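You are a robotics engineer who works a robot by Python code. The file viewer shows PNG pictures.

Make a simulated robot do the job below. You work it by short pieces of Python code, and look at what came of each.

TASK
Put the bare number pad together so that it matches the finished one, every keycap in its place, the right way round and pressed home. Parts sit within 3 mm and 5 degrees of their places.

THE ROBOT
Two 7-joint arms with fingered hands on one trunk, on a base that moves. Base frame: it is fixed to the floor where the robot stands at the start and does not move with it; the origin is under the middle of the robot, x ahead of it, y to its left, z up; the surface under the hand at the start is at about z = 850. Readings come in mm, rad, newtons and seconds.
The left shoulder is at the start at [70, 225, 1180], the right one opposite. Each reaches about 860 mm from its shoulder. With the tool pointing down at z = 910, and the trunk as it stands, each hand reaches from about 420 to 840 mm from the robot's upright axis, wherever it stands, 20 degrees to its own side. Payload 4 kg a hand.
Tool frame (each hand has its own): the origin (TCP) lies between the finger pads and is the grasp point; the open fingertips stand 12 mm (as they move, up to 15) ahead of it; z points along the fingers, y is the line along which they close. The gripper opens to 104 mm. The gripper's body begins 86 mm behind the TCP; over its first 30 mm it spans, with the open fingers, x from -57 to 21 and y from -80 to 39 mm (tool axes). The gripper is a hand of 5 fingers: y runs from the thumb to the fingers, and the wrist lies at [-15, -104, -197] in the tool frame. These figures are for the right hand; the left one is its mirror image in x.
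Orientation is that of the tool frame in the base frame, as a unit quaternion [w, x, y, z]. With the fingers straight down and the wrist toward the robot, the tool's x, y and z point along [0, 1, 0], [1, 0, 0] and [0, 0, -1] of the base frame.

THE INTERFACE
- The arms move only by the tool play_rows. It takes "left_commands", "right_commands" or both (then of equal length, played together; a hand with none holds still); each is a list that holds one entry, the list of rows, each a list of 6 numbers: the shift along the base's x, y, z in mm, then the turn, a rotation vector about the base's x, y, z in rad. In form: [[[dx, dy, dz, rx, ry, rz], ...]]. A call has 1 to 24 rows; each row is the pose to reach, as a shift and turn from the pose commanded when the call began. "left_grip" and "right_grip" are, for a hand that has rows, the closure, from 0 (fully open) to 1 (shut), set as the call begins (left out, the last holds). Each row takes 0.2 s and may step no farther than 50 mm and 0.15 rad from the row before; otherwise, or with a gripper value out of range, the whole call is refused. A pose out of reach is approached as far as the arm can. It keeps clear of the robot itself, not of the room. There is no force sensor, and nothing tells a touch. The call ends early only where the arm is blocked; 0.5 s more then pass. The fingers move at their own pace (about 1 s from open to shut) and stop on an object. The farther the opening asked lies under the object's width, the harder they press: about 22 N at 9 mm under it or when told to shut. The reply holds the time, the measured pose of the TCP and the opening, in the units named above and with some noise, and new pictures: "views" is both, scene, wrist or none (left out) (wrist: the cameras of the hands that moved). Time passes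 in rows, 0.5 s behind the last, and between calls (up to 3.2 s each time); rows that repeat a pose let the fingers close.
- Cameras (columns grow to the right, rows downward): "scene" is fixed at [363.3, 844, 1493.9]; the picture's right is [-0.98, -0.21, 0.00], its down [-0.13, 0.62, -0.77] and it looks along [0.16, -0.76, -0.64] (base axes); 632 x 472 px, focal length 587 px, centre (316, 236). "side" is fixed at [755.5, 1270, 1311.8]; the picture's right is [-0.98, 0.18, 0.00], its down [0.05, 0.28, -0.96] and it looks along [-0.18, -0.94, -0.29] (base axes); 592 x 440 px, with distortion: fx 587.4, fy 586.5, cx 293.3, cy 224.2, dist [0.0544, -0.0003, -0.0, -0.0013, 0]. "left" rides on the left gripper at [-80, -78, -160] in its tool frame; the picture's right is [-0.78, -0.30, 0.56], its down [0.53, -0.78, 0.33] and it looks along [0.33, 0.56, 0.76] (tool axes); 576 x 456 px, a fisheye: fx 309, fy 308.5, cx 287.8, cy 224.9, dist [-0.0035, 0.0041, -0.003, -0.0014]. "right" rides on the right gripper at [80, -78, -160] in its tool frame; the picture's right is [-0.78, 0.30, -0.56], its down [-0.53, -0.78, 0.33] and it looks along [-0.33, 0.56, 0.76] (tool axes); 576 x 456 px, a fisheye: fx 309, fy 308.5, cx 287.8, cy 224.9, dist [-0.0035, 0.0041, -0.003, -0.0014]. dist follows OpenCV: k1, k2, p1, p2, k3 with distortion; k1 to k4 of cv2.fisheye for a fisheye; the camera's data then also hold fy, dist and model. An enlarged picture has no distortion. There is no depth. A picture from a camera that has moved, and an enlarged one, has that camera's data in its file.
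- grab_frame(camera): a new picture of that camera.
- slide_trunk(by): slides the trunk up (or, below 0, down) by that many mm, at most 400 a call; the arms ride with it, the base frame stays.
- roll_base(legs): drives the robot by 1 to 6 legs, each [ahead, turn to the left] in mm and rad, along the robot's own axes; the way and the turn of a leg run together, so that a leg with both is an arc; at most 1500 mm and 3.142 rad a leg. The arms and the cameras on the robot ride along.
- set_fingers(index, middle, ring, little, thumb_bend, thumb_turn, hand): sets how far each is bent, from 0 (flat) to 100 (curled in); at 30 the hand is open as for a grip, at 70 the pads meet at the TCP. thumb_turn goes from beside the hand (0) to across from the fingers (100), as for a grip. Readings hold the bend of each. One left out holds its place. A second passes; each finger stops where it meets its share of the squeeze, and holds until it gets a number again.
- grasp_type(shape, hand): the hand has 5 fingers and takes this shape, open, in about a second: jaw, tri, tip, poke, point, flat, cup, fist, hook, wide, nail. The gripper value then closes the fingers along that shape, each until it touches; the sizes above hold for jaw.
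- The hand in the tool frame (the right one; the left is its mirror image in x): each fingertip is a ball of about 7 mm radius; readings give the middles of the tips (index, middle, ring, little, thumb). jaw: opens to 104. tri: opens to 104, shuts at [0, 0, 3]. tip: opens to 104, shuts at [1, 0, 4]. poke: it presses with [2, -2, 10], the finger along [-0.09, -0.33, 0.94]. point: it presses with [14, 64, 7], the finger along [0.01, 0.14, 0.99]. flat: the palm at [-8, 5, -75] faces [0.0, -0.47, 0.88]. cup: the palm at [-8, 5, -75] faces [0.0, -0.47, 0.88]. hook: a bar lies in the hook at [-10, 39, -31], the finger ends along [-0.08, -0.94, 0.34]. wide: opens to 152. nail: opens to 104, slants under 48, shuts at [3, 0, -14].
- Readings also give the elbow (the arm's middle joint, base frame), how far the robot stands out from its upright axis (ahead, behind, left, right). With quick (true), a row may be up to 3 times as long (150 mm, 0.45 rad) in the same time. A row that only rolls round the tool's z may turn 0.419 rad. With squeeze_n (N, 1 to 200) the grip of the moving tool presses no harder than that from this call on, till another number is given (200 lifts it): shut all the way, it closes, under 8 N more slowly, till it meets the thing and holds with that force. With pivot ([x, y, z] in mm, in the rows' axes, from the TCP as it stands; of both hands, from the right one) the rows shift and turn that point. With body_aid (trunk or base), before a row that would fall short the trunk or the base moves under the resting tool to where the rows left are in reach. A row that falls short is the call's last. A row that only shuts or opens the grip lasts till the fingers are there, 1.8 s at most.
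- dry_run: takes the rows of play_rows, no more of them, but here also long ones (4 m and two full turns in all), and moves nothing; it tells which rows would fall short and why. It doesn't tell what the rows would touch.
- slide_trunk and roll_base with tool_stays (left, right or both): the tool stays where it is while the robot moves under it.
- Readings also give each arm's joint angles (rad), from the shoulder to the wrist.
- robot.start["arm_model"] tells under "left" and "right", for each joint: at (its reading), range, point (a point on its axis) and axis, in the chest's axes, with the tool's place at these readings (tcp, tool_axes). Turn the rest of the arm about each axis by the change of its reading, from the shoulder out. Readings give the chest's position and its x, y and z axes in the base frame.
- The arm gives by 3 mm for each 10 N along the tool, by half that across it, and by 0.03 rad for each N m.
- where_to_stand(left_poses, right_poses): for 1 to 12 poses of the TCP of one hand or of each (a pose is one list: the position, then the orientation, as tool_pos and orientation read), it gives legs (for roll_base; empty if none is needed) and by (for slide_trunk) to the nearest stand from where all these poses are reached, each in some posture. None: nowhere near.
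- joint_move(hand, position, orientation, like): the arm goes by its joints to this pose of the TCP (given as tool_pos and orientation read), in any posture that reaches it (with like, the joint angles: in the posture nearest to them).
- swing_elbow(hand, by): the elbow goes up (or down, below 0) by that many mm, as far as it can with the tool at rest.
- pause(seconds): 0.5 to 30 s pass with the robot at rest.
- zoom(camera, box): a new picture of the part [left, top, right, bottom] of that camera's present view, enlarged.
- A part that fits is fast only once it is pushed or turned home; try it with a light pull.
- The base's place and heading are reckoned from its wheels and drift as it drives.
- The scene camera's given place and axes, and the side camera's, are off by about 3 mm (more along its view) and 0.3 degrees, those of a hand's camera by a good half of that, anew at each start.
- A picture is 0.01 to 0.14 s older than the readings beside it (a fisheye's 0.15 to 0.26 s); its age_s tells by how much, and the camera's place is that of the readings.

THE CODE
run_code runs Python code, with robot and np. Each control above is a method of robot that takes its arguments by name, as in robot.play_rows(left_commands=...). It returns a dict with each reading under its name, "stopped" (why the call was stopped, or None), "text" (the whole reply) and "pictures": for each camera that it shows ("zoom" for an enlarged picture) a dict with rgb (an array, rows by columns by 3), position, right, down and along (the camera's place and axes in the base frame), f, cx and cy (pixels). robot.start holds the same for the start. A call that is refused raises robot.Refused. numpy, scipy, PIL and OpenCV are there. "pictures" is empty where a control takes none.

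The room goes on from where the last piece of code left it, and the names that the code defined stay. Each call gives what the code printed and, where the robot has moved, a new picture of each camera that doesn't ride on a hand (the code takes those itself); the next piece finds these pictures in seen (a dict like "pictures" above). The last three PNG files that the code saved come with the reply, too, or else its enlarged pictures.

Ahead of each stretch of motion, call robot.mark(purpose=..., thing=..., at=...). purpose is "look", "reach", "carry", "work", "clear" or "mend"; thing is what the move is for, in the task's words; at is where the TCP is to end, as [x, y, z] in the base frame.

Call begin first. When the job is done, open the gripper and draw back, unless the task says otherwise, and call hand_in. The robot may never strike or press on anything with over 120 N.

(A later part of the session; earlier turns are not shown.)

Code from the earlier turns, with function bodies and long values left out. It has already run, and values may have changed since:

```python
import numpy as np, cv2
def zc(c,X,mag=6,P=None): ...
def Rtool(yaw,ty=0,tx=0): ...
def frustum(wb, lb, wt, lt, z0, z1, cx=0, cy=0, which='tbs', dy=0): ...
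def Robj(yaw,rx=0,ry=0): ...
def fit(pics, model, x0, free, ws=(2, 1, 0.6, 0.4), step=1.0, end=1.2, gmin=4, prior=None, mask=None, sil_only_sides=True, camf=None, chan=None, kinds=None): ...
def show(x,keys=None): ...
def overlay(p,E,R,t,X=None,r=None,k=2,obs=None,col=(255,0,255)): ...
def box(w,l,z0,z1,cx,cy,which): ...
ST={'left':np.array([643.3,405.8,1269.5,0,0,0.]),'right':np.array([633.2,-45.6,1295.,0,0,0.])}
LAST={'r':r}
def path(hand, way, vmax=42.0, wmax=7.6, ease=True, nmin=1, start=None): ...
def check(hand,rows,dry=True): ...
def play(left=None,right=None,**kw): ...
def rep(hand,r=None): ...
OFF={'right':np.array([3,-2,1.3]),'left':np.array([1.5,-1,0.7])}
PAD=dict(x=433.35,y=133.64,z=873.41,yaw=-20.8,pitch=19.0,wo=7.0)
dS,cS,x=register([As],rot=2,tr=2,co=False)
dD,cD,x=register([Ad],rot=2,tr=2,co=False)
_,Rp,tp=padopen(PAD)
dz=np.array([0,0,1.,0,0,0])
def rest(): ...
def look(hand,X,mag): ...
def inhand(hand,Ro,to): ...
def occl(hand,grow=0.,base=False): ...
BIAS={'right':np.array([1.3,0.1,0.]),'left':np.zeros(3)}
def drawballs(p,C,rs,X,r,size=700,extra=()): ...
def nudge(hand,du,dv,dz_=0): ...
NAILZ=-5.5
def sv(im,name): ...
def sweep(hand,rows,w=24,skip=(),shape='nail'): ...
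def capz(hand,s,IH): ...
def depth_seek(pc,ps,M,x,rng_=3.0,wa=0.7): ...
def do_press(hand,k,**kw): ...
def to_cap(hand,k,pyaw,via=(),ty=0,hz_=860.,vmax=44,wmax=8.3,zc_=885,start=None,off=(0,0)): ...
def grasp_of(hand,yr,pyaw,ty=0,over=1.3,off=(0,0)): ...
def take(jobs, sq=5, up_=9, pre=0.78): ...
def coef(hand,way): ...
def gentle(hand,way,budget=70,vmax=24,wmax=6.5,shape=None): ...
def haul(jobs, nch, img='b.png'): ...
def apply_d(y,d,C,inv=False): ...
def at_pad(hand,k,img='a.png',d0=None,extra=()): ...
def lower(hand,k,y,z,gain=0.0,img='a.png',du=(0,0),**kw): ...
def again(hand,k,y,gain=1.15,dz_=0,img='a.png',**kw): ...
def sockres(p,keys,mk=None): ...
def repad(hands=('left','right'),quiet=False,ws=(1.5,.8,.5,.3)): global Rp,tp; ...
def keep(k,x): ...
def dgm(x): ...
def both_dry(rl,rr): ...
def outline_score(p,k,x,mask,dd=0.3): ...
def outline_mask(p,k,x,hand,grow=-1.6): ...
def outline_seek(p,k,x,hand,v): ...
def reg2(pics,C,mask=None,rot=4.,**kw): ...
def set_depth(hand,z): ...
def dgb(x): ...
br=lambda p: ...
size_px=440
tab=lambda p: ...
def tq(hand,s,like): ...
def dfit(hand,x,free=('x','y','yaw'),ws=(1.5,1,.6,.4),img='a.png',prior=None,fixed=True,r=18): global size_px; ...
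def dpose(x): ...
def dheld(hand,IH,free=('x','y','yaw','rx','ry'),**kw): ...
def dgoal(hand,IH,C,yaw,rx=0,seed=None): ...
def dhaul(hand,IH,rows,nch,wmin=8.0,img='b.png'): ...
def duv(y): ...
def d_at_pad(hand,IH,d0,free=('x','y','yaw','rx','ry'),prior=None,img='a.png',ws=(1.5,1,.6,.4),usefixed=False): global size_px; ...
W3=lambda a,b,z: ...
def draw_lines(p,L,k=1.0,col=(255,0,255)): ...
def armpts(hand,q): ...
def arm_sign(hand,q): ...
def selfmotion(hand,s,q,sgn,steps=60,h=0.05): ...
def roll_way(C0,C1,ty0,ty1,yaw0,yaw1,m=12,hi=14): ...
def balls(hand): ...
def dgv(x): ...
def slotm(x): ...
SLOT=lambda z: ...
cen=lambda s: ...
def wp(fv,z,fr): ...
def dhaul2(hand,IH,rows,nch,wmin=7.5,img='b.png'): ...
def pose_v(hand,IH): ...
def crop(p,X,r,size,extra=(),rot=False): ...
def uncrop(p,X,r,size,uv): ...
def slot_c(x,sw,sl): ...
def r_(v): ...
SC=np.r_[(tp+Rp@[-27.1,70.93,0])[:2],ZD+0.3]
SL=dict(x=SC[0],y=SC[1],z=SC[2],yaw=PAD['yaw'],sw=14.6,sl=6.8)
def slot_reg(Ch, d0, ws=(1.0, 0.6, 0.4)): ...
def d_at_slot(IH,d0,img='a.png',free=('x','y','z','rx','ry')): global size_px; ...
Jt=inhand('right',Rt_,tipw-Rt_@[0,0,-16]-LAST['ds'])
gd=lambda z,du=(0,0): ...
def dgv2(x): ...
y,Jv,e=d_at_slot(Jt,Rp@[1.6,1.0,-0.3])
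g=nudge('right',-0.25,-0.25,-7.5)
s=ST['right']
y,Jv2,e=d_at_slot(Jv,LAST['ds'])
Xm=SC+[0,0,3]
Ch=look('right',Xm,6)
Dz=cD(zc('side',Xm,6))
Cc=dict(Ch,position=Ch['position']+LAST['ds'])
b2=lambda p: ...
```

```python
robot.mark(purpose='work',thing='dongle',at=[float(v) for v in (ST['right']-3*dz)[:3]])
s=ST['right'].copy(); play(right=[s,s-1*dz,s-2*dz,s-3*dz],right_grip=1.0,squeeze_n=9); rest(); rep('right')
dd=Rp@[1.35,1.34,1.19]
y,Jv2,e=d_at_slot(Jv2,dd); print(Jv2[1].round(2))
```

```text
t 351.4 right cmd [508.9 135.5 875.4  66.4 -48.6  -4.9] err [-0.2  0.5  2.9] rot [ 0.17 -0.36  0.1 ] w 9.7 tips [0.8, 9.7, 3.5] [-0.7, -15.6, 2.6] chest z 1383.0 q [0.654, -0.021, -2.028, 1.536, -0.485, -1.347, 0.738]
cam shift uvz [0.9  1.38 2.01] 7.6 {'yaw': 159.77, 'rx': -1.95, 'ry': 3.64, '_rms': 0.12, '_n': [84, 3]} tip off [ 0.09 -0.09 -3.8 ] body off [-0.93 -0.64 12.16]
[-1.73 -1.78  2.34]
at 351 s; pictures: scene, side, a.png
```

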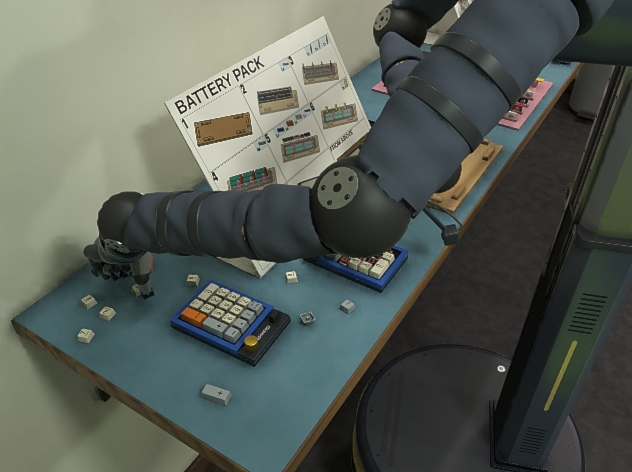

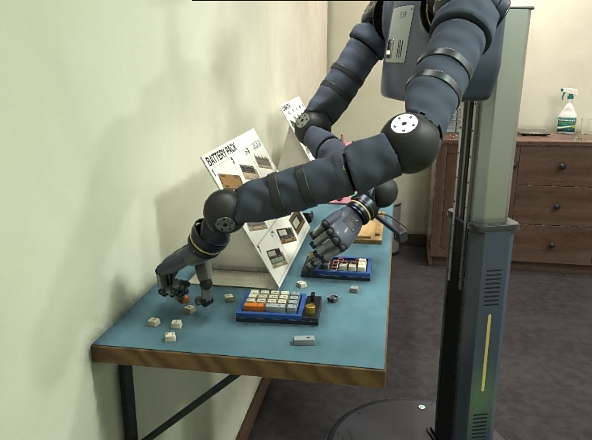

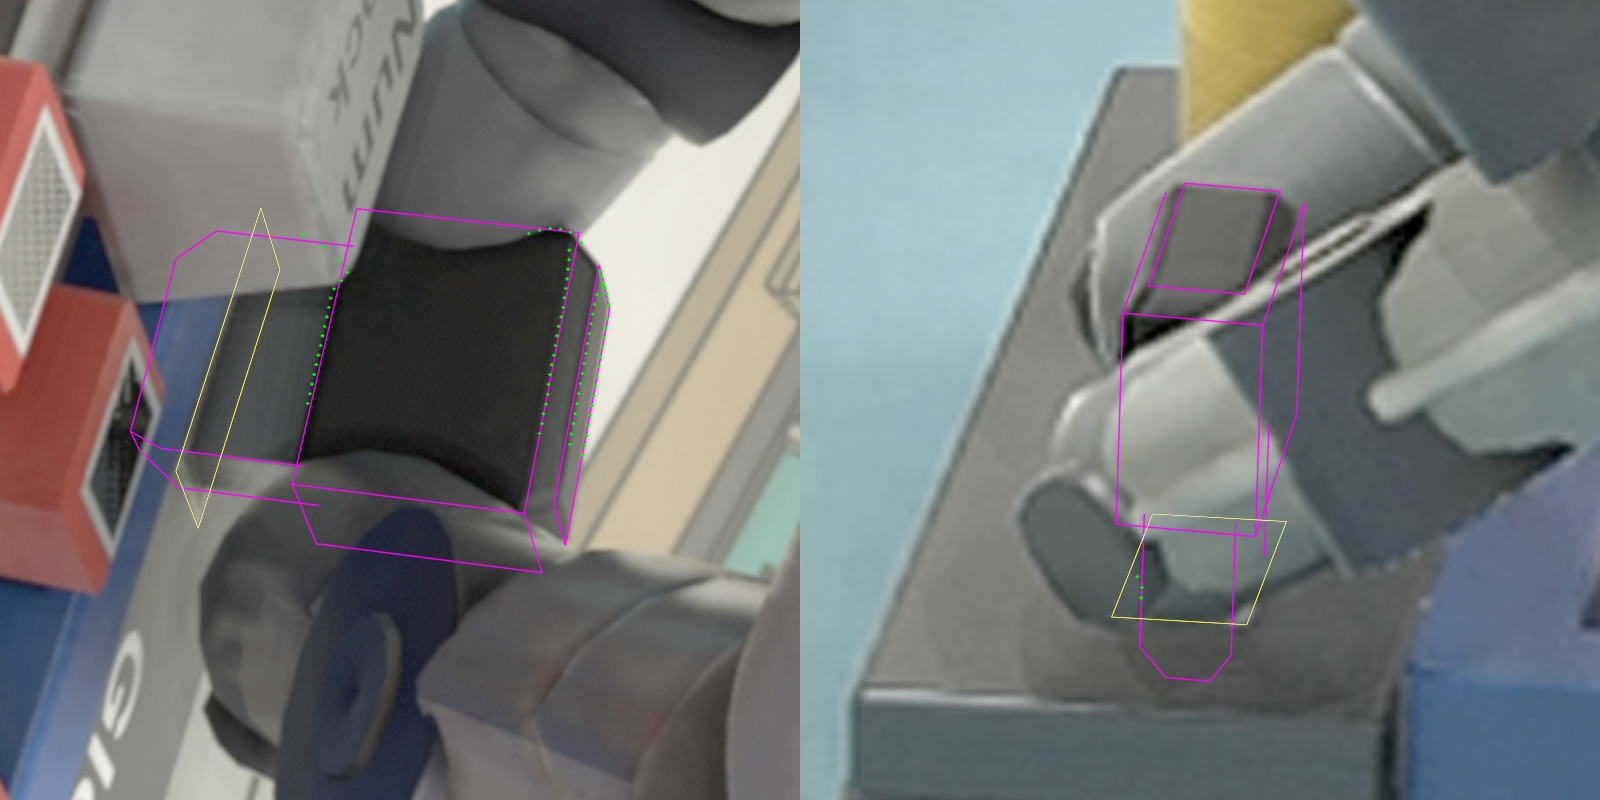

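```python
robot.mark(purpose='clear',thing='dongle',at=[float(v) for v in (ST['right']+2.5*dz)[:3]])
s=ST['right'].copy(); play(right=[s+1.5*dz,s+2.5*dz],right_grip=0.74,squeeze_n=9); rest(); rep('right')
IHs=inhand('right',Robj(PAD['yaw']+180),SC+[0,0,12.3]-Rp@[1.2,1.3,0.3])
y,Jv2,e=d_at_slot(IHs,Rp@[1.2,1.3,0.3])
```

```text
t 352.9 right cmd [508.9 135.5 877.9  66.4 -48.6  -4.9] err [ 1.7 -0.9  0.4] rot [ 0.06 -0.08  0.16] w 26.6 tips [0.2, 21.0, 4.5] [0.2, -21.9, 2.8] chest z 1383.0 q [0.656, -0.017, -2.028, 1.539, -0.483, -1.346, 0.737]
cam shift uvz [ 1.79  1.31 -0.52] 11.1 {'yaw': 159.77, 'rx': -1.92, 'ry': 2.58, '_rms': 0.11, '_n': [166, 0]} tip off [ 0.99 -2.45 -3.36] body off [ 0.27 -2.98 12.61]
at 353 s; pictures: scene, side, a.png
```

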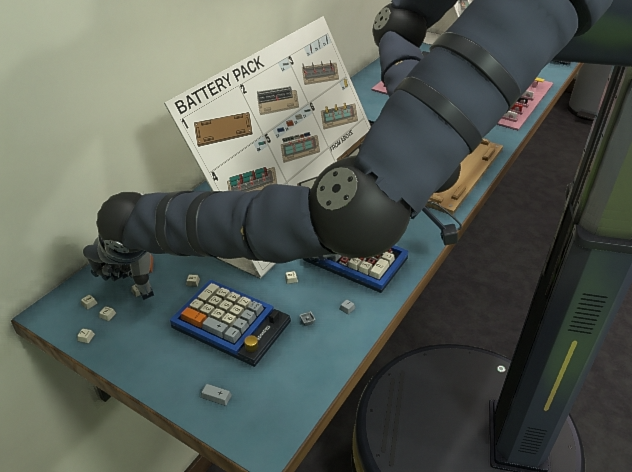

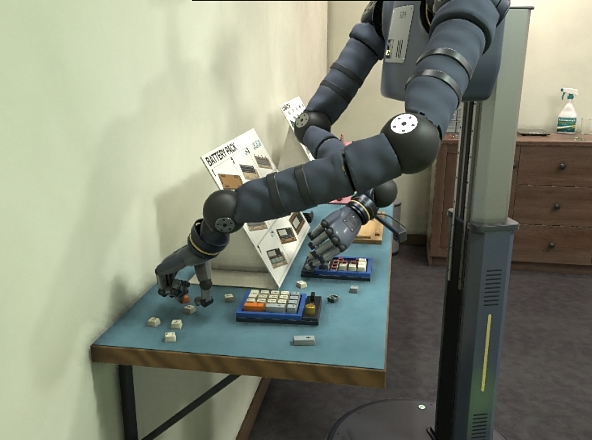

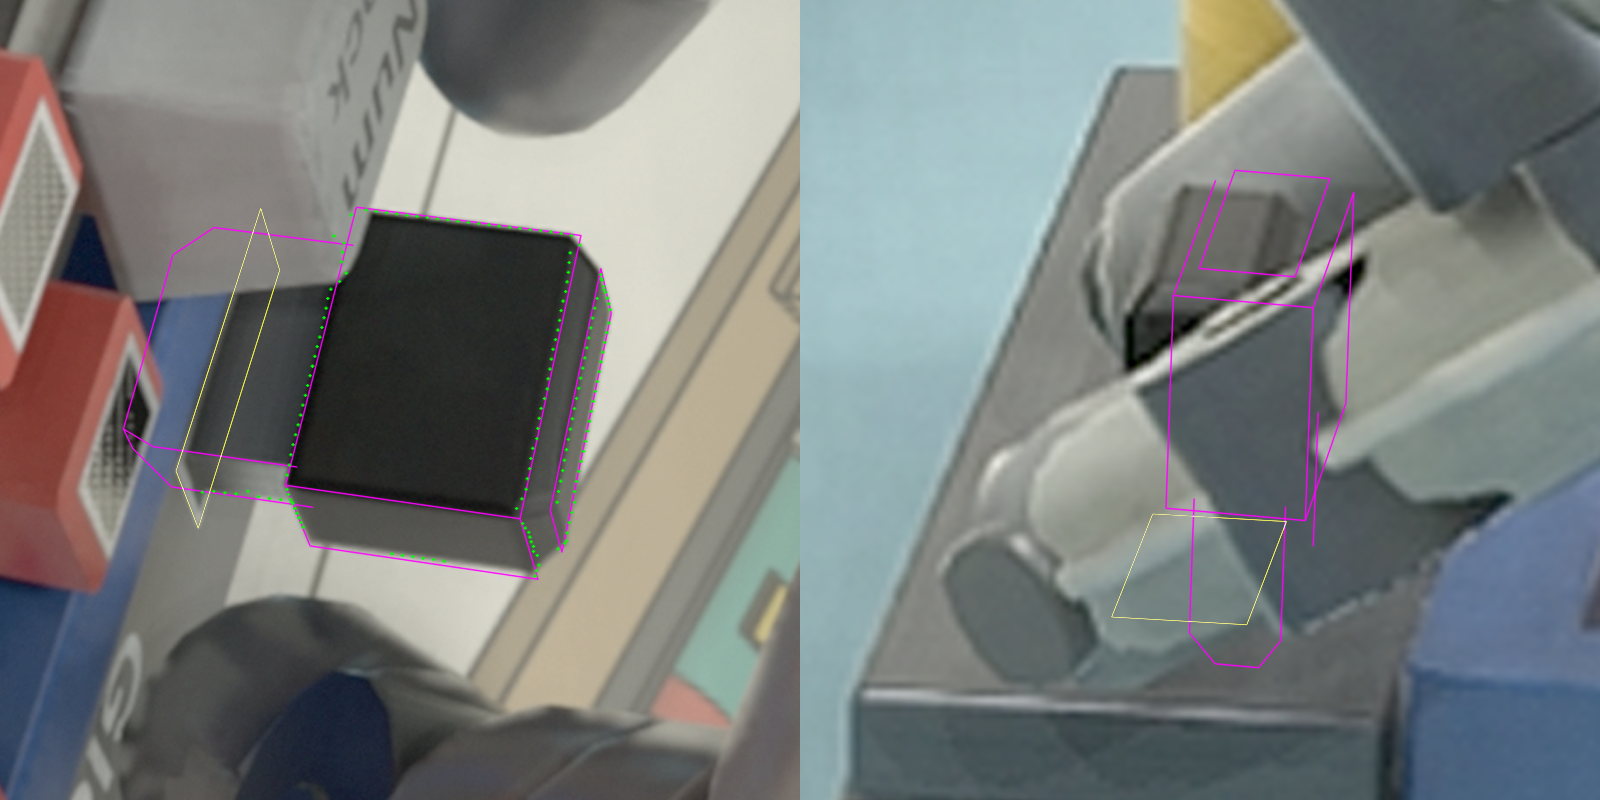

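```python
s=ST['right'].copy(); Rr=Rtool(PAD['yaw']+90); ZTOP=SC[2]+18.2
def dpress(z,d): return np.r_[np.r_[SC[:2],z]-Rr@[3.0,-0.7,NAILZ]+OFF['right']-d,PAD['yaw']+90,0,0]
hp=dpress(ZTOP+15,BIAS['right'])
rr=path('right',[s+np.r_[0,0,10,0,2,0],np.r_[(s[:2]+hp[:2])/2,hp[2]+4,68,-24,-2],hp]); print(hp.round(1),check('right',rr),sweep('right',rr,w=27,shape='tip'))
robot.mark(purpose='reach',thing='dongle',at=[float(v) for v in hp[:3]])
play(right=rr,squeeze_n=200); LAST['r']=robot.grasp_type(shape='nail',hand='right'); rest(); rep('right')
def d_upright(hand,zc,d0,img='a.png'):
    global size_px
    X=SC+[0,0,zc]; mk=occl(hand); Ch=look(hand,X,6); Ph=look(hand,(X+tp)/2-[0,0,4],2.2); Pm=look(hand,X-Rp@[0,20,8],3.0)
    d,cR,cnt,rms,obs=reg2([Ph,Pm],X,mask=mk,d0=d0,rot=10); print('reg',d.round(2),cnt,round(rms,3)); LAST['d']=d
    ps=[cR(Ch),cS(zc_f('scene',X,6)),cD(zc_f('side',X,6))]; y0=dict(x=X[0],y=X[1],z=X[2],yaw=PAD['yaw']+180,rx=0,ry=0)
    y=fit([ps[0],ps[2]],dgv2,y0,['x','y','z','rx','ry'],mask=lambda pc,W,K,x:mk(pc,W,K,x)&(W[:,2]>SC[2]+.3),ws=(1.5,1,.6,.35),step=.5,end=.5,gmin=2,prior={'rx':(0,2),'ry':(0,2)}); o=y.pop('_obs')
    E,R,t=dgv2(y); print(show(y,['rx','ry','_rms','_n']),'top off',(Rp.T@(t+R@[0,0,6]-SC)).round(2))
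    size_px=600; sv(np.hstack([overlay(br(ps[0]),E,R,t,X=X,r=20,obs=o[0]),overlay(br(ps[1]),E,R,t,X=X,r=20),overlay(br(ps[2]),E,R,t,X=X,r=20,obs=o[1])]),img); size_px=440; return y
zc_f=zc
y=d_upright('right',12.2,np.r_[BIAS['right'],0,0,0])
```

```text
[514.1 130.1 893.2  69.8   0.    0. ] rows 9 sign 33 wall 231 wrist 443..473 | every row is in reach [(5.7, 'pad deck', 0), (6.5, 'pad frame', 0), (10.8, 'pad keys', 0), (14.8, 'pad knob', 0)]
t 357.0 right cmd [514.1 130.1 893.2  69.8  -0.   -0. ] err [0.6 0.6 0. ] rot [ 0.09 -0.13 -0.28] w 97.5 tips [0.5, 56.5, 2.9] [0.5, -59.9, 2.0] chest z 1381.5 q [0.881, 0.206, -1.766, 1.665, 0.503, -0.775, 0.574]
reg [ 1.66 -1.3  -0.21  3.88 -4.63 -6.06] {'s': 368, 'f': 663, 'l': 1068} 0.104
{'rx': -2.55, 'ry': 2.3, '_rms': 0.13, '_n': [234, 147]} top off [-1.76 -0.91 18.53]
at 360 s; pictures: scene, side, a.png
```

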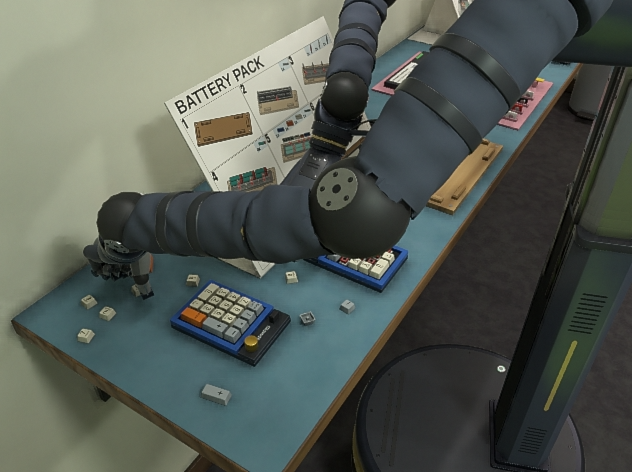

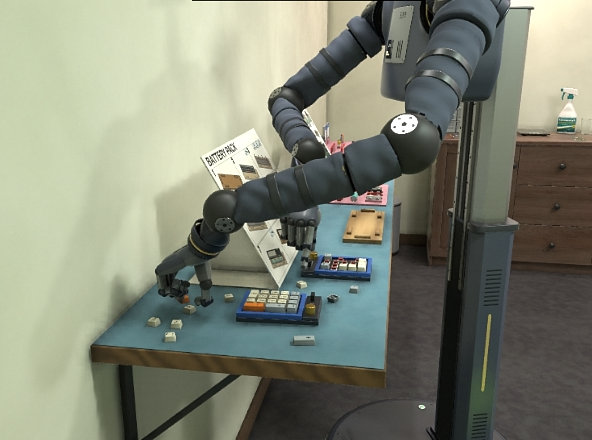

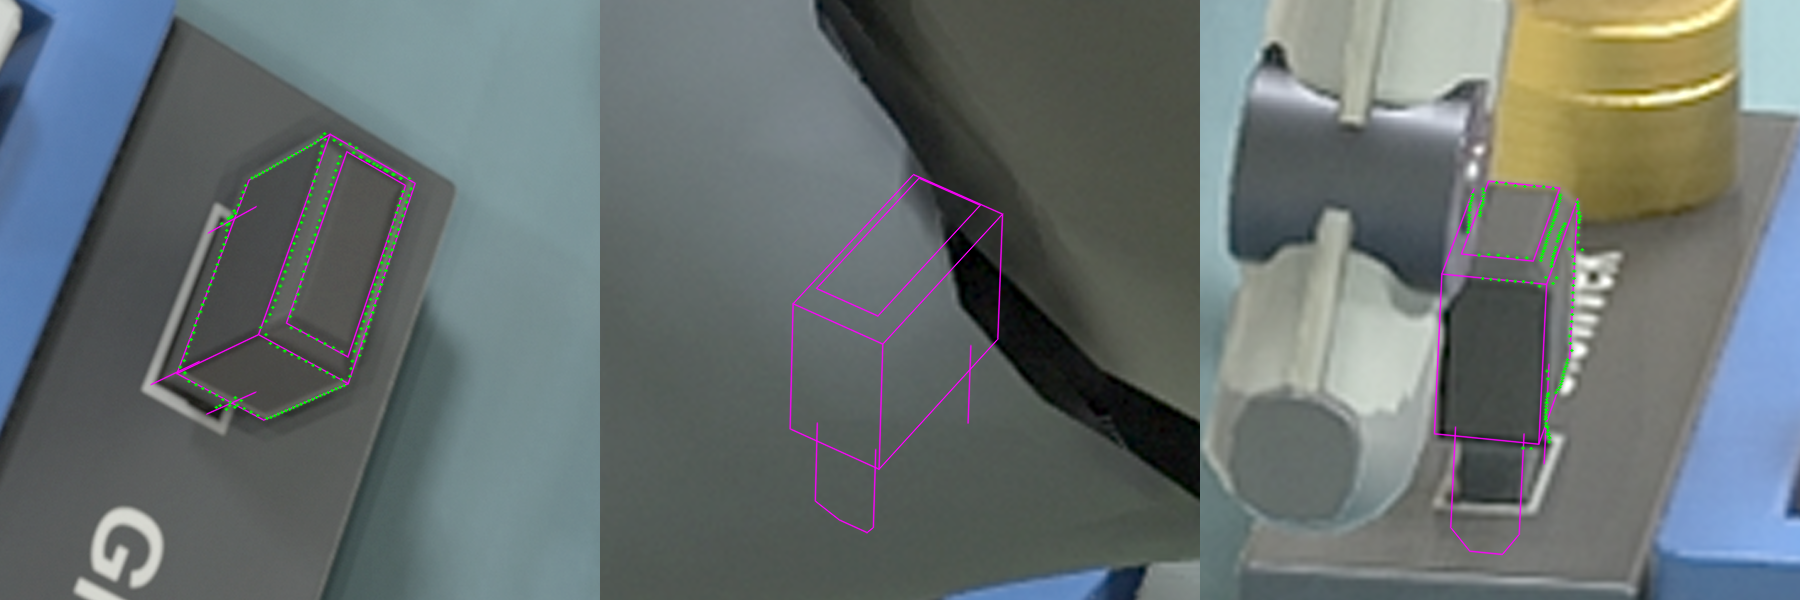

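```python
d=LAST['d'][:3].copy(); offw=np.r_[Rp@[-1.0,-0.5,0],0,0,0]
gp=lambda z:dpress(SC[2]+z,d)+offw
robot.mark(purpose='work',thing='dongle',at=[float(v) for v in gp(9)[:3]])
play(right=[gp(33),gp(32),gp(30),gp(27),gp(24),gp(21.5),gp(19.5),gp(17.5),gp(15.5),gp(13.5),gp(11.5),gp(10)],right_grip=0.97,squeeze_n=200); rest(); rep('right')
y=d_upright('right',7.5,LAST['d'])
```

```text
t 363.9 right cmd [513.6 132.5 869.7  69.8   0.    0. ] err [-0.1 -0.6  0.5] rot [ 0.09 -0.13 -0.05] w 8.4 tips [4.1, 11.3, -12.1] [2.6, -14.1, -15.0] chest z 1381.6 q [0.841, 0.185, -1.775, 1.592, 0.478, -0.726, 0.56]
reg [ 1.47 -1.5  -0.18  3.91 -4.5  -6.14] {'s': 343, 'f': 552, 'l': 981} 0.099
{'rx': 1.42, 'ry': 2.74, '_rms': 0.14, '_n': [99, 56]} top off [ 6.15 -6.73 29.26]
at 364 s; pictures: scene, side, a.png
```

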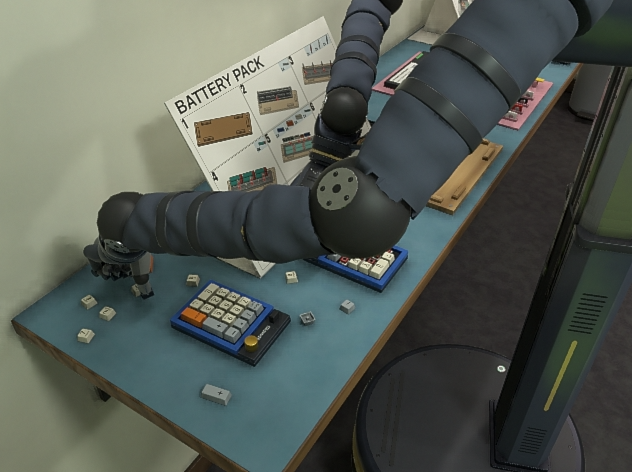

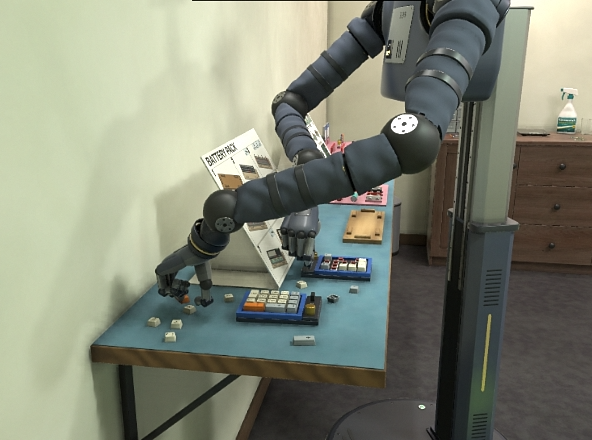

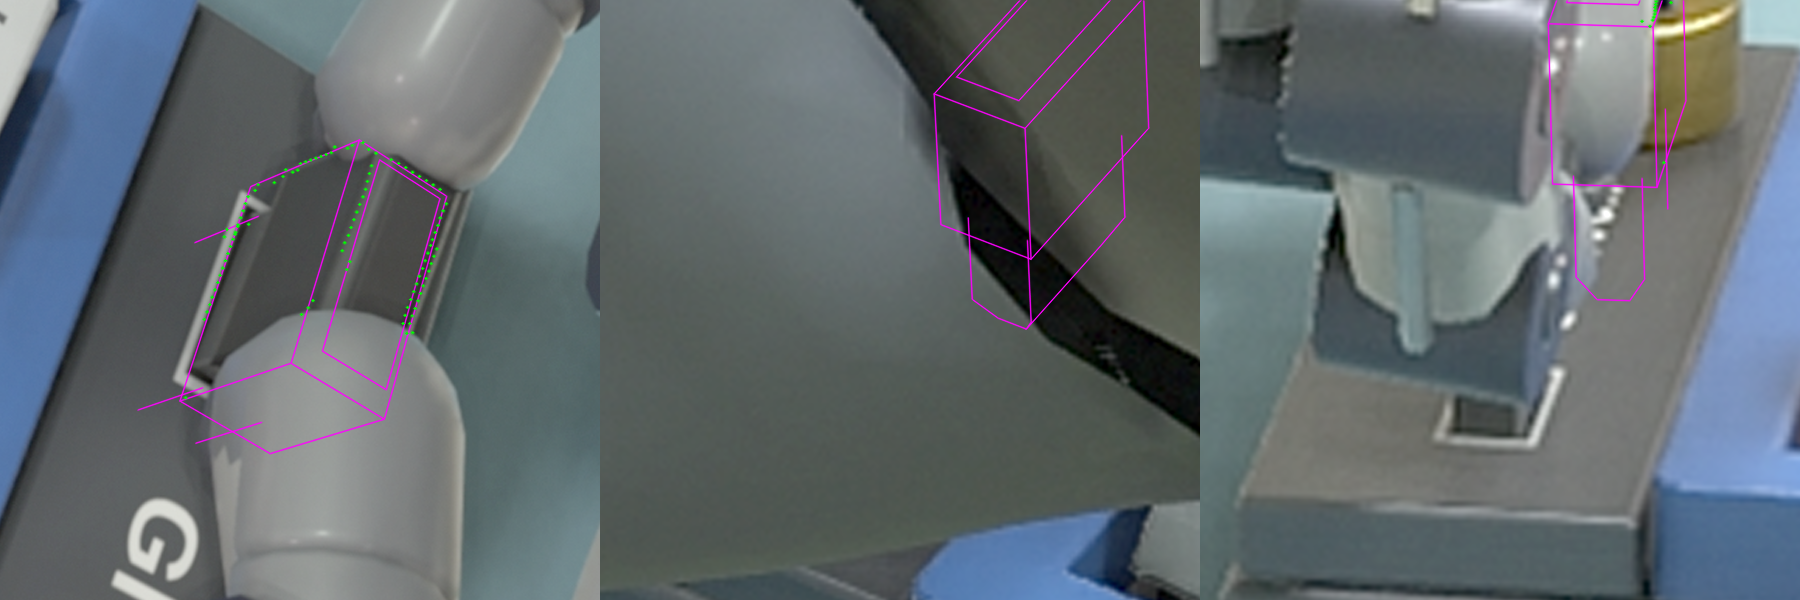

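```python
s=ST['right'].copy(); g=nudge('right',0.9,0.6,0)
play(right=[g-1*dz,g-2.5*dz,g-4*dz,g-5.5*dz,g-6.5*dz],right_grip=1.0); rest(); rep('right')
def d_height(hand,d0,img='a.png',off=(0,0)):
    X=SC+[0,0,7]; mk=occl(hand); Ch=look(hand,X,6); Ph=look(hand,(X+tp)/2-[0,0,4],2.2); Pm=look(hand,X-Rp@[0,20,8],3.0)
    d,cR,cnt,rms,obs=reg2([Ph,Pm],X,mask=mk,d0=d0,rot=10); print('reg',d.round(2),cnt,round(rms,3)); LAST['d']=d; pc=cR(Ch); Dz=cD(zc('side',X,6))
    home=dict(x=SC[0],y=SC[1],z=SC[2]+6.6,yaw=PAD['yaw']+180,rx=0,ry=0)
    sv(np.hstack([crop(pc,X,18,600),crop(pc,X,18,600,[dgv2(home),slotm(SL)]),crop(Dz,X,18,600,[slotm(SL)])]),img); return pc,Dz
pc,Dz=d_height('right',LAST['d'])
```

```text
t 365.7 right cmd [513.8 131.5 863.2  69.8   0.    0. ] err [-1.1  1.   5.3] rot [ 0.32 -0.17  0.08] w 8.9 tips [3.1, 10.6, -12.8] [2.2, -14.0, -15.2] chest z 1381.3 q [0.838, 0.187, -1.775, 1.587, 0.476, -0.716, 0.557]
reg [ 0.77 -0.37  5.21  7.77 -4.58 -4.72] {'s': 329, 'f': 518, 'l': 878} 0.086
at 366 s; pictures: scene, side, a.png
```

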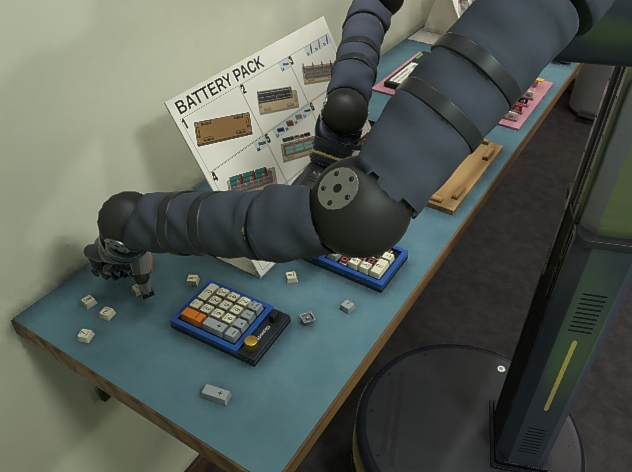

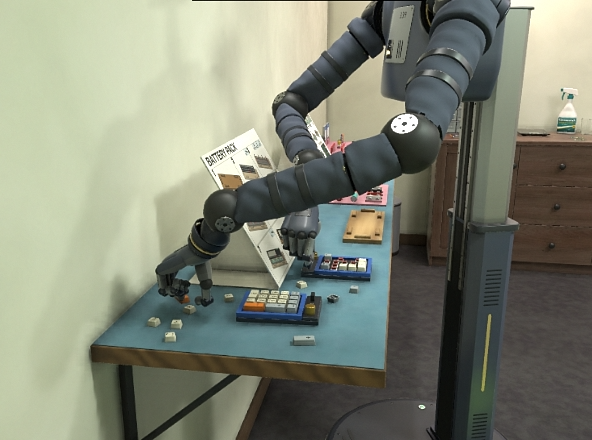

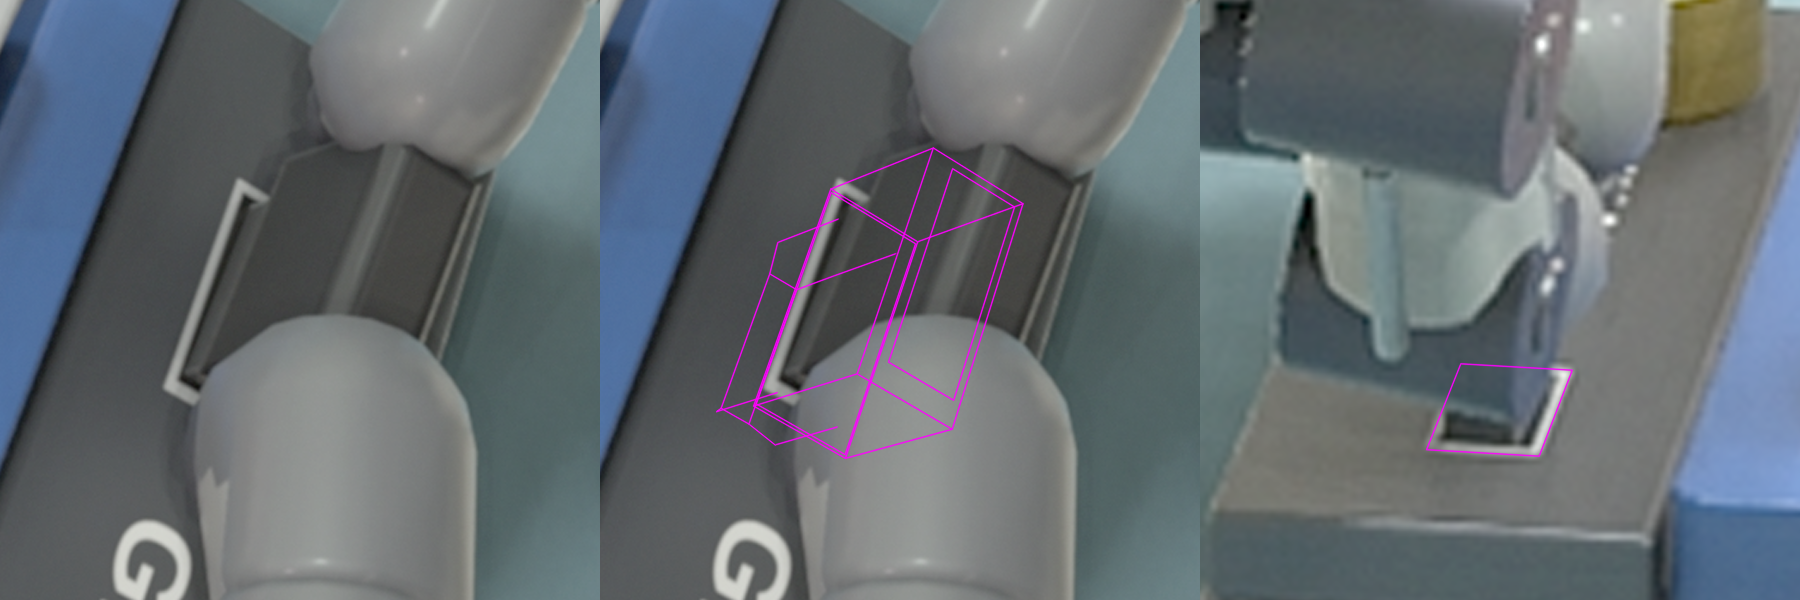

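```python
def dgv3(x):
    # parametrised by where its axis crosses the slot's mouth; h = height of the body's underside
    E,R,_=dgv2(dict(x,x=0,y=0,z=0)); return E,R,SC+Rp@[x['u'],x['v'],0]+R@[0,0,x['h']+6.6]
def hfit(pc,hand,starts=((5,2),(4,0),(3,2),(6,-2)),img='a.png',extra=()):
    global size_px
    mk=occl(hand); best=None
    for h0,rx0 in starts:
        y=fit([pc]+list(extra),dgv3,dict(u=0,v=0,h=h0,yaw=PAD['yaw']+180,rx=rx0,ry=0),['u','v','h','rx','ry'],mask=lambda pc,W,K,x:mk(pc,W,K,x)&(W[:,2]>SC[2]+.3),ws=(1,.6,.4,.3),step=.4,end=.4,gmin=1.2,prior={'u':(0,.25),'v':(0,.12),'rx':(0,8),'ry':(0,3)})
        print(show(y,['u','v','h','rx','ry','_rms','_n']))
        if best is None or sum(y['_n'])/(y['_rms']+.1)>sum(best['_n'])/(best['_rms']+.1): best=y
    o=best.pop('_obs'); size_px=800; X=SC+[0,0,8]; sv(np.hstack([overlay(br(p),*dgv3(best),X=X,r=16,obs=o[i]) for i,p in enumerate([pc]+list(extra))]+[crop(pc,X,16,800)]*(not extra)),img); size_px=440; return best
yh=hfit(pc,'right')
```

```text
{'u': -0.78, 'v': -0.0, 'h': 5.53, 'rx': -0.12, 'ry': -1.26, '_rms': 0.13, '_n': [152]}
{'u': 4.96, 'v': -7.67, 'h': 14.43, 'rx': 5.75, 'ry': -0.19, '_rms': 0.1, '_n': [178]}
{'u': 3.91, 'v': -6.82, 'h': 12.24, 'rx': 7.57, 'ry': -0.09, '_rms': 0.11, '_n': [182]}
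{'u': -1.5, 'v': 0.0, 'h': 5.54, 'rx': 0.05, 'ry': -4.03, '_rms': 0.11, '_n': [153]}
at 366 s; pictures: a.png
```

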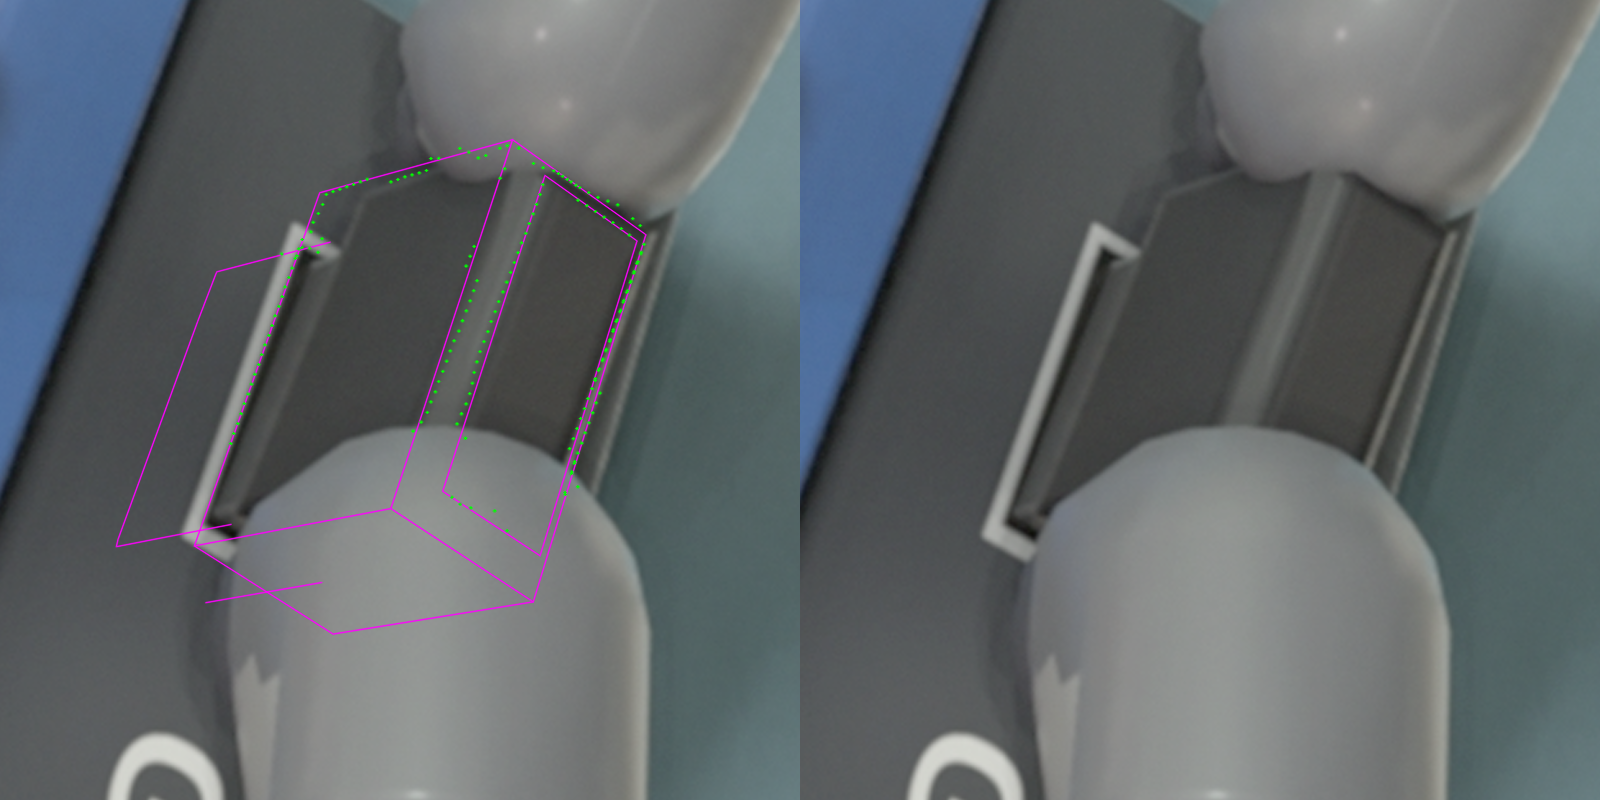

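```python
s=ST['right'].copy()
def wig(s,du,dv,dyaw,dzz): return s+np.r_[(Rp@[du,dv,0])[:2],dzz,dyaw,0,0]
rows=[wig(s,-1.3,0,-2,0),wig(s,-1.3,0,-2,0),wig(s,1.0,0,2,-0.3),wig(s,1.0,0,2,-0.3),wig(s,-1.3,0.5,2,-0.6),wig(s,-1.3,0.5,2,-0.6),wig(s,1.0,-0.7,-2,-0.9),wig(s,1.0,-0.7,-2,-0.9),wig(s,-0.3,0,0,-1.0)]
play(right=rows); rest(); rep('right')
pc,Dz=d_height('right',LAST['d'])
```

```text
t 368.5 right cmd [513.9 131.7 862.2  69.8   0.    0. ] err [-0.2  0.8  4.9] rot [0.36 0.05 0.19] w 9.2 tips [3.1, 10.6, -12.8] [2.7, -15.0, -14.5] chest z 1381.3 q [0.833, 0.187, -1.77, 1.58, 0.483, -0.709, 0.543]
reg [ 1.21 -0.32  4.66  9.32 -1.95 -2.81] {'s': 325, 'f': 510, 'l': 865} 0.086
at 368 s; pictures: scene, side, a.png
```

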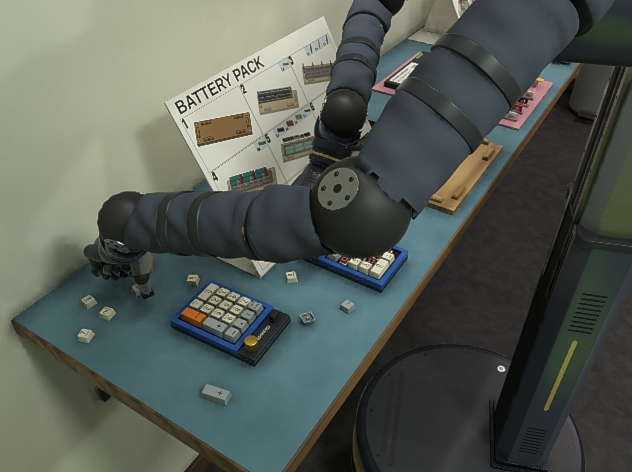

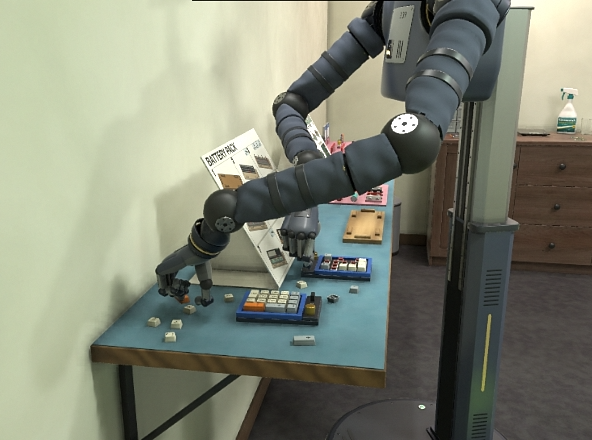

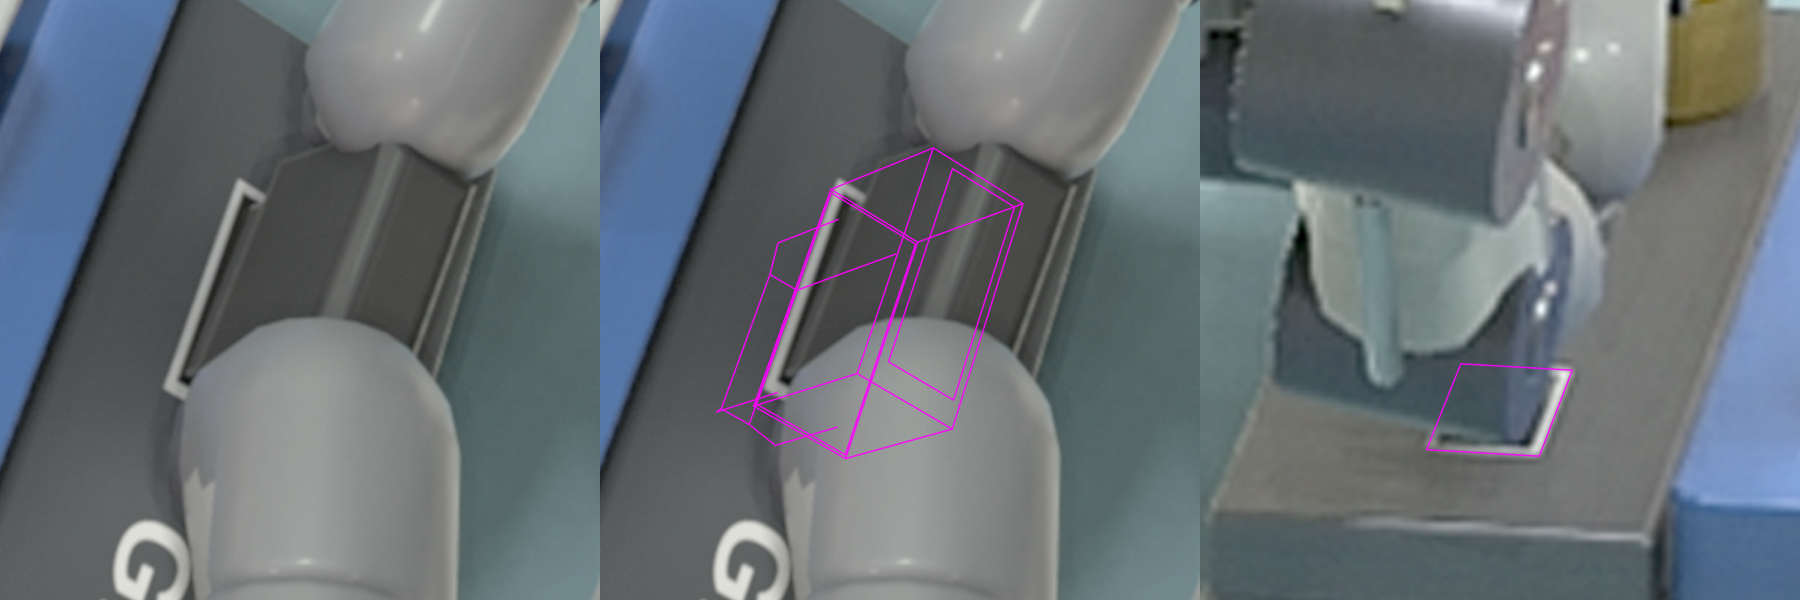

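```python
yh=hfit(pc,'right',starts=((5,0),(4.5,0)),img='b.png')
s=ST['right'].copy()
play(right=[s-1*dz,s-2*dz,s-3*dz,s-4*dz,s-5*dz,s-5*dz]); rest(); rep('right')
pc,Dz=d_height('right',LAST['d'])
```

```text
{'u': -0.06, 'v': -1.86, 'h': 5.68, 'rx': 5.43, 'ry': -1.61, '_rms': 0.09, '_n': [180]}
{'u': -0.08, 'v': -1.83, 'h': 5.61, 'rx': 5.5, 'ry': -1.53, '_rms': 0.09, '_n': [182]}
t 370.2 right cmd [513.9 131.7 857.2  69.8   0.    0. ] err [0.2 2.3 5.8] rot [ 0.34 -0.06  0.19] w 9.7 tips [2.3, 10.9, -13.0] [2.7, -15.0, -14.5] chest z 1381.3 q [0.824, 0.183, -1.772, 1.566, 0.476, -0.7, 0.541]
reg [ 1.37 -0.27  5.06  9.05 -3.03 -3.25] {'s': 317, 'f': 469, 'l': 859} 0.085
at 370 s; pictures: scene, side, b.png, a.png
```

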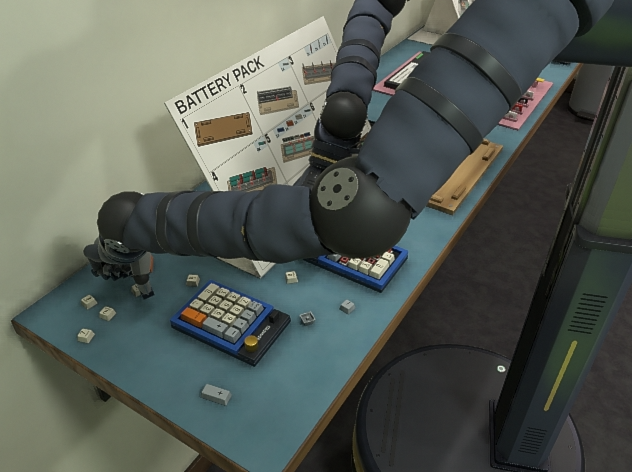

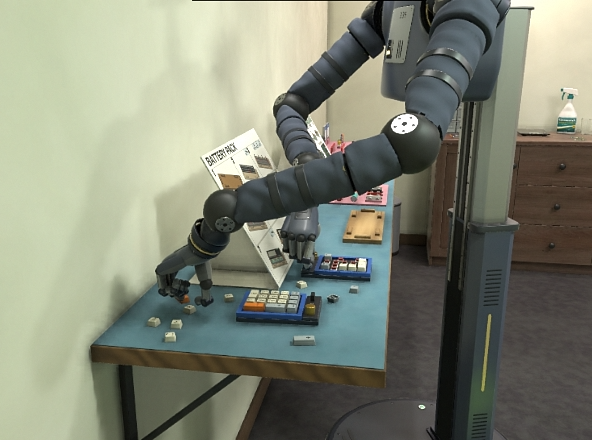

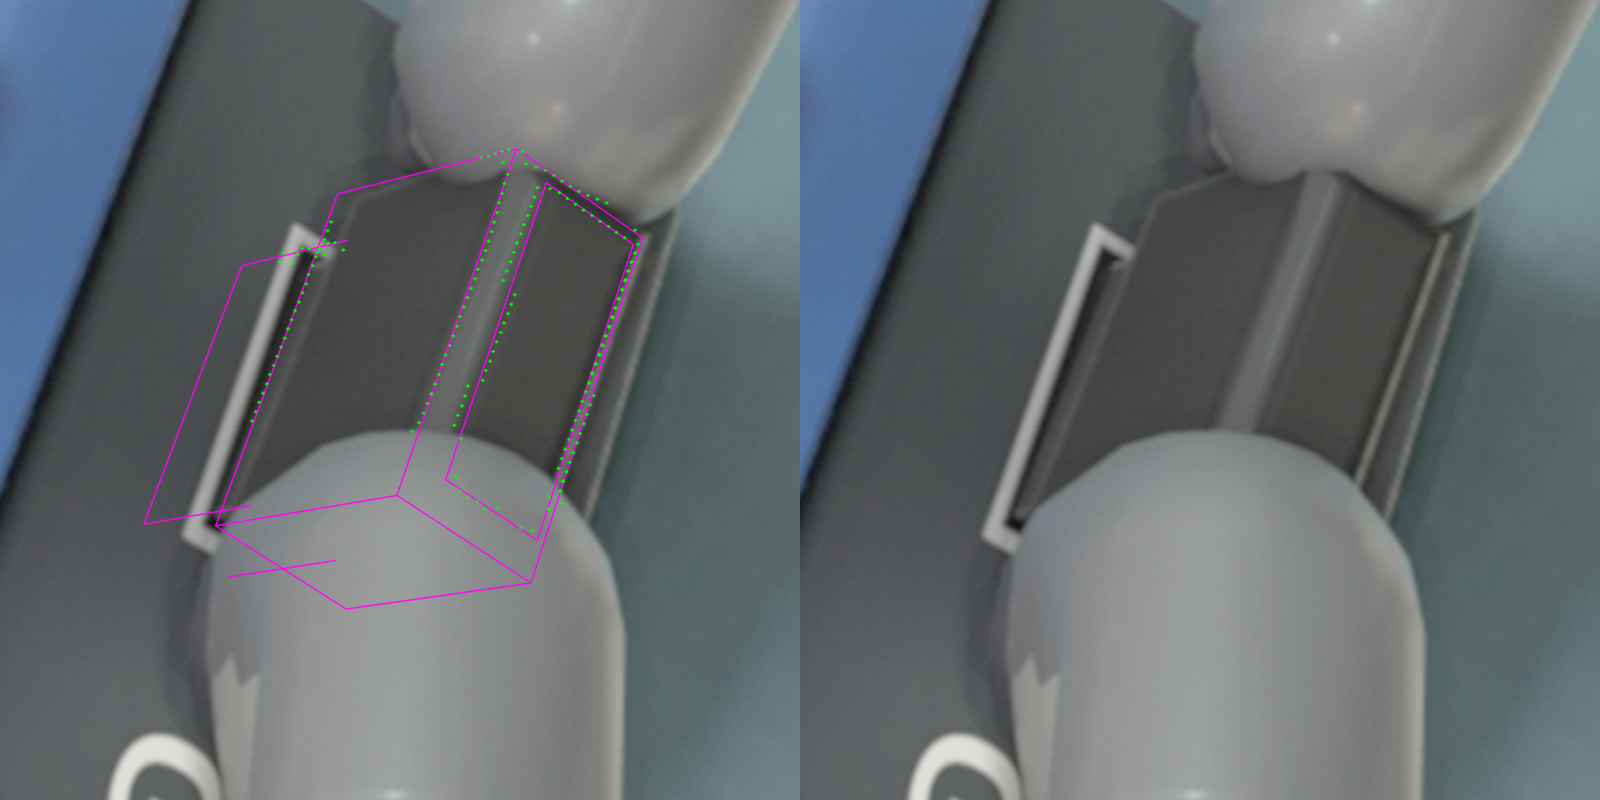

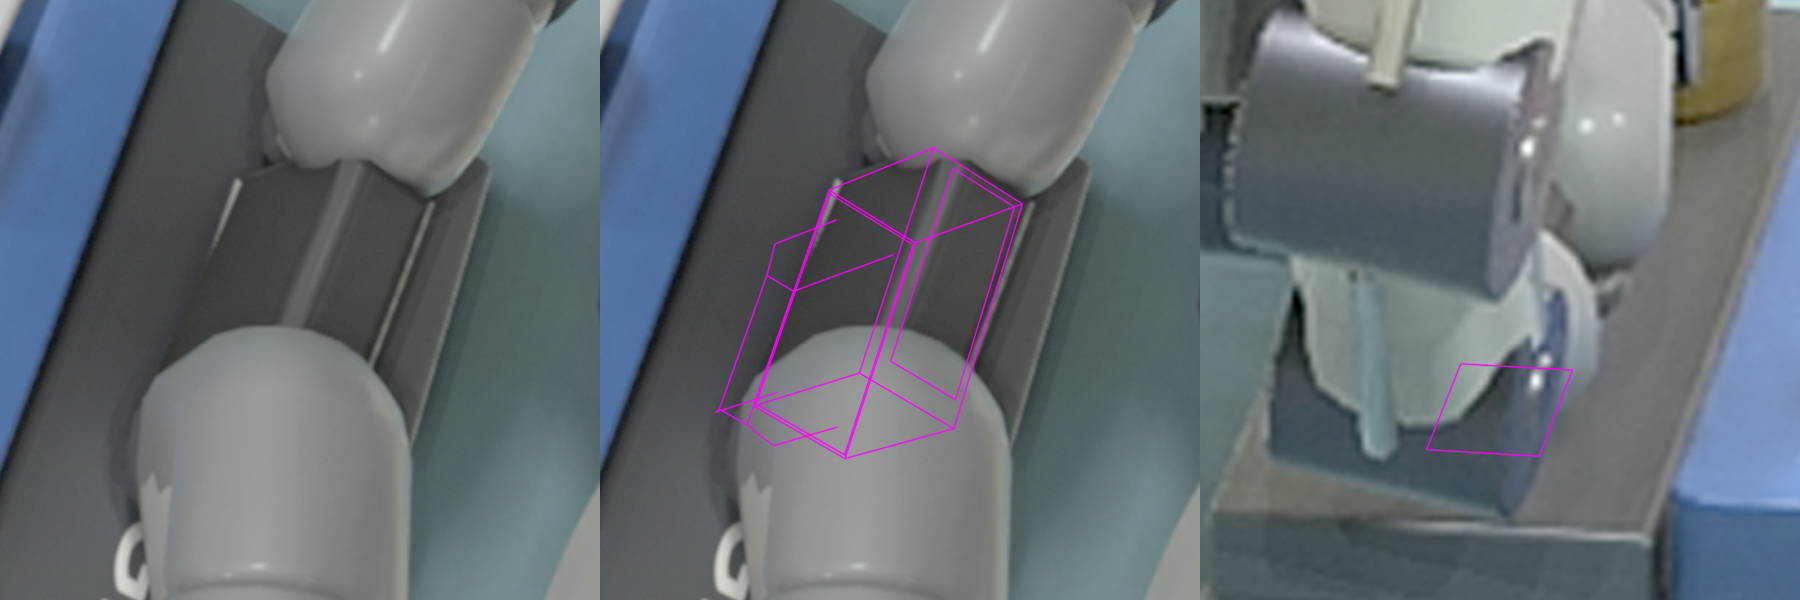

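```python
s=ST['right'].copy(); g=nudge('right',0,-0.6,0)
play(right=[g-1*dz,g-2*dz,g-3*dz,g-3*dz]); rest(); rep('right')
pc,Dz=d_height('right',LAST['d'])
```

```text
t 371.6 right cmd [513.3 132.  854.2  69.8   0.    0. ] err [1.2 1.1 7.9] rot [ 0.56 -0.1   0.08] w 9.8 tips [2.3, 10.9, -13.0] [2.7, -15.0, -14.5] chest z 1381.3 q [0.822, 0.182, -1.772, 1.56, 0.476, -0.696, 0.539]
reg [ 1.99 -0.46  7.51 10.43 -4.16 -3.5 ] {'s': 314, 'f': 459, 'l': 855} 0.085
at 372 s; pictures: scene, side, a.png
```

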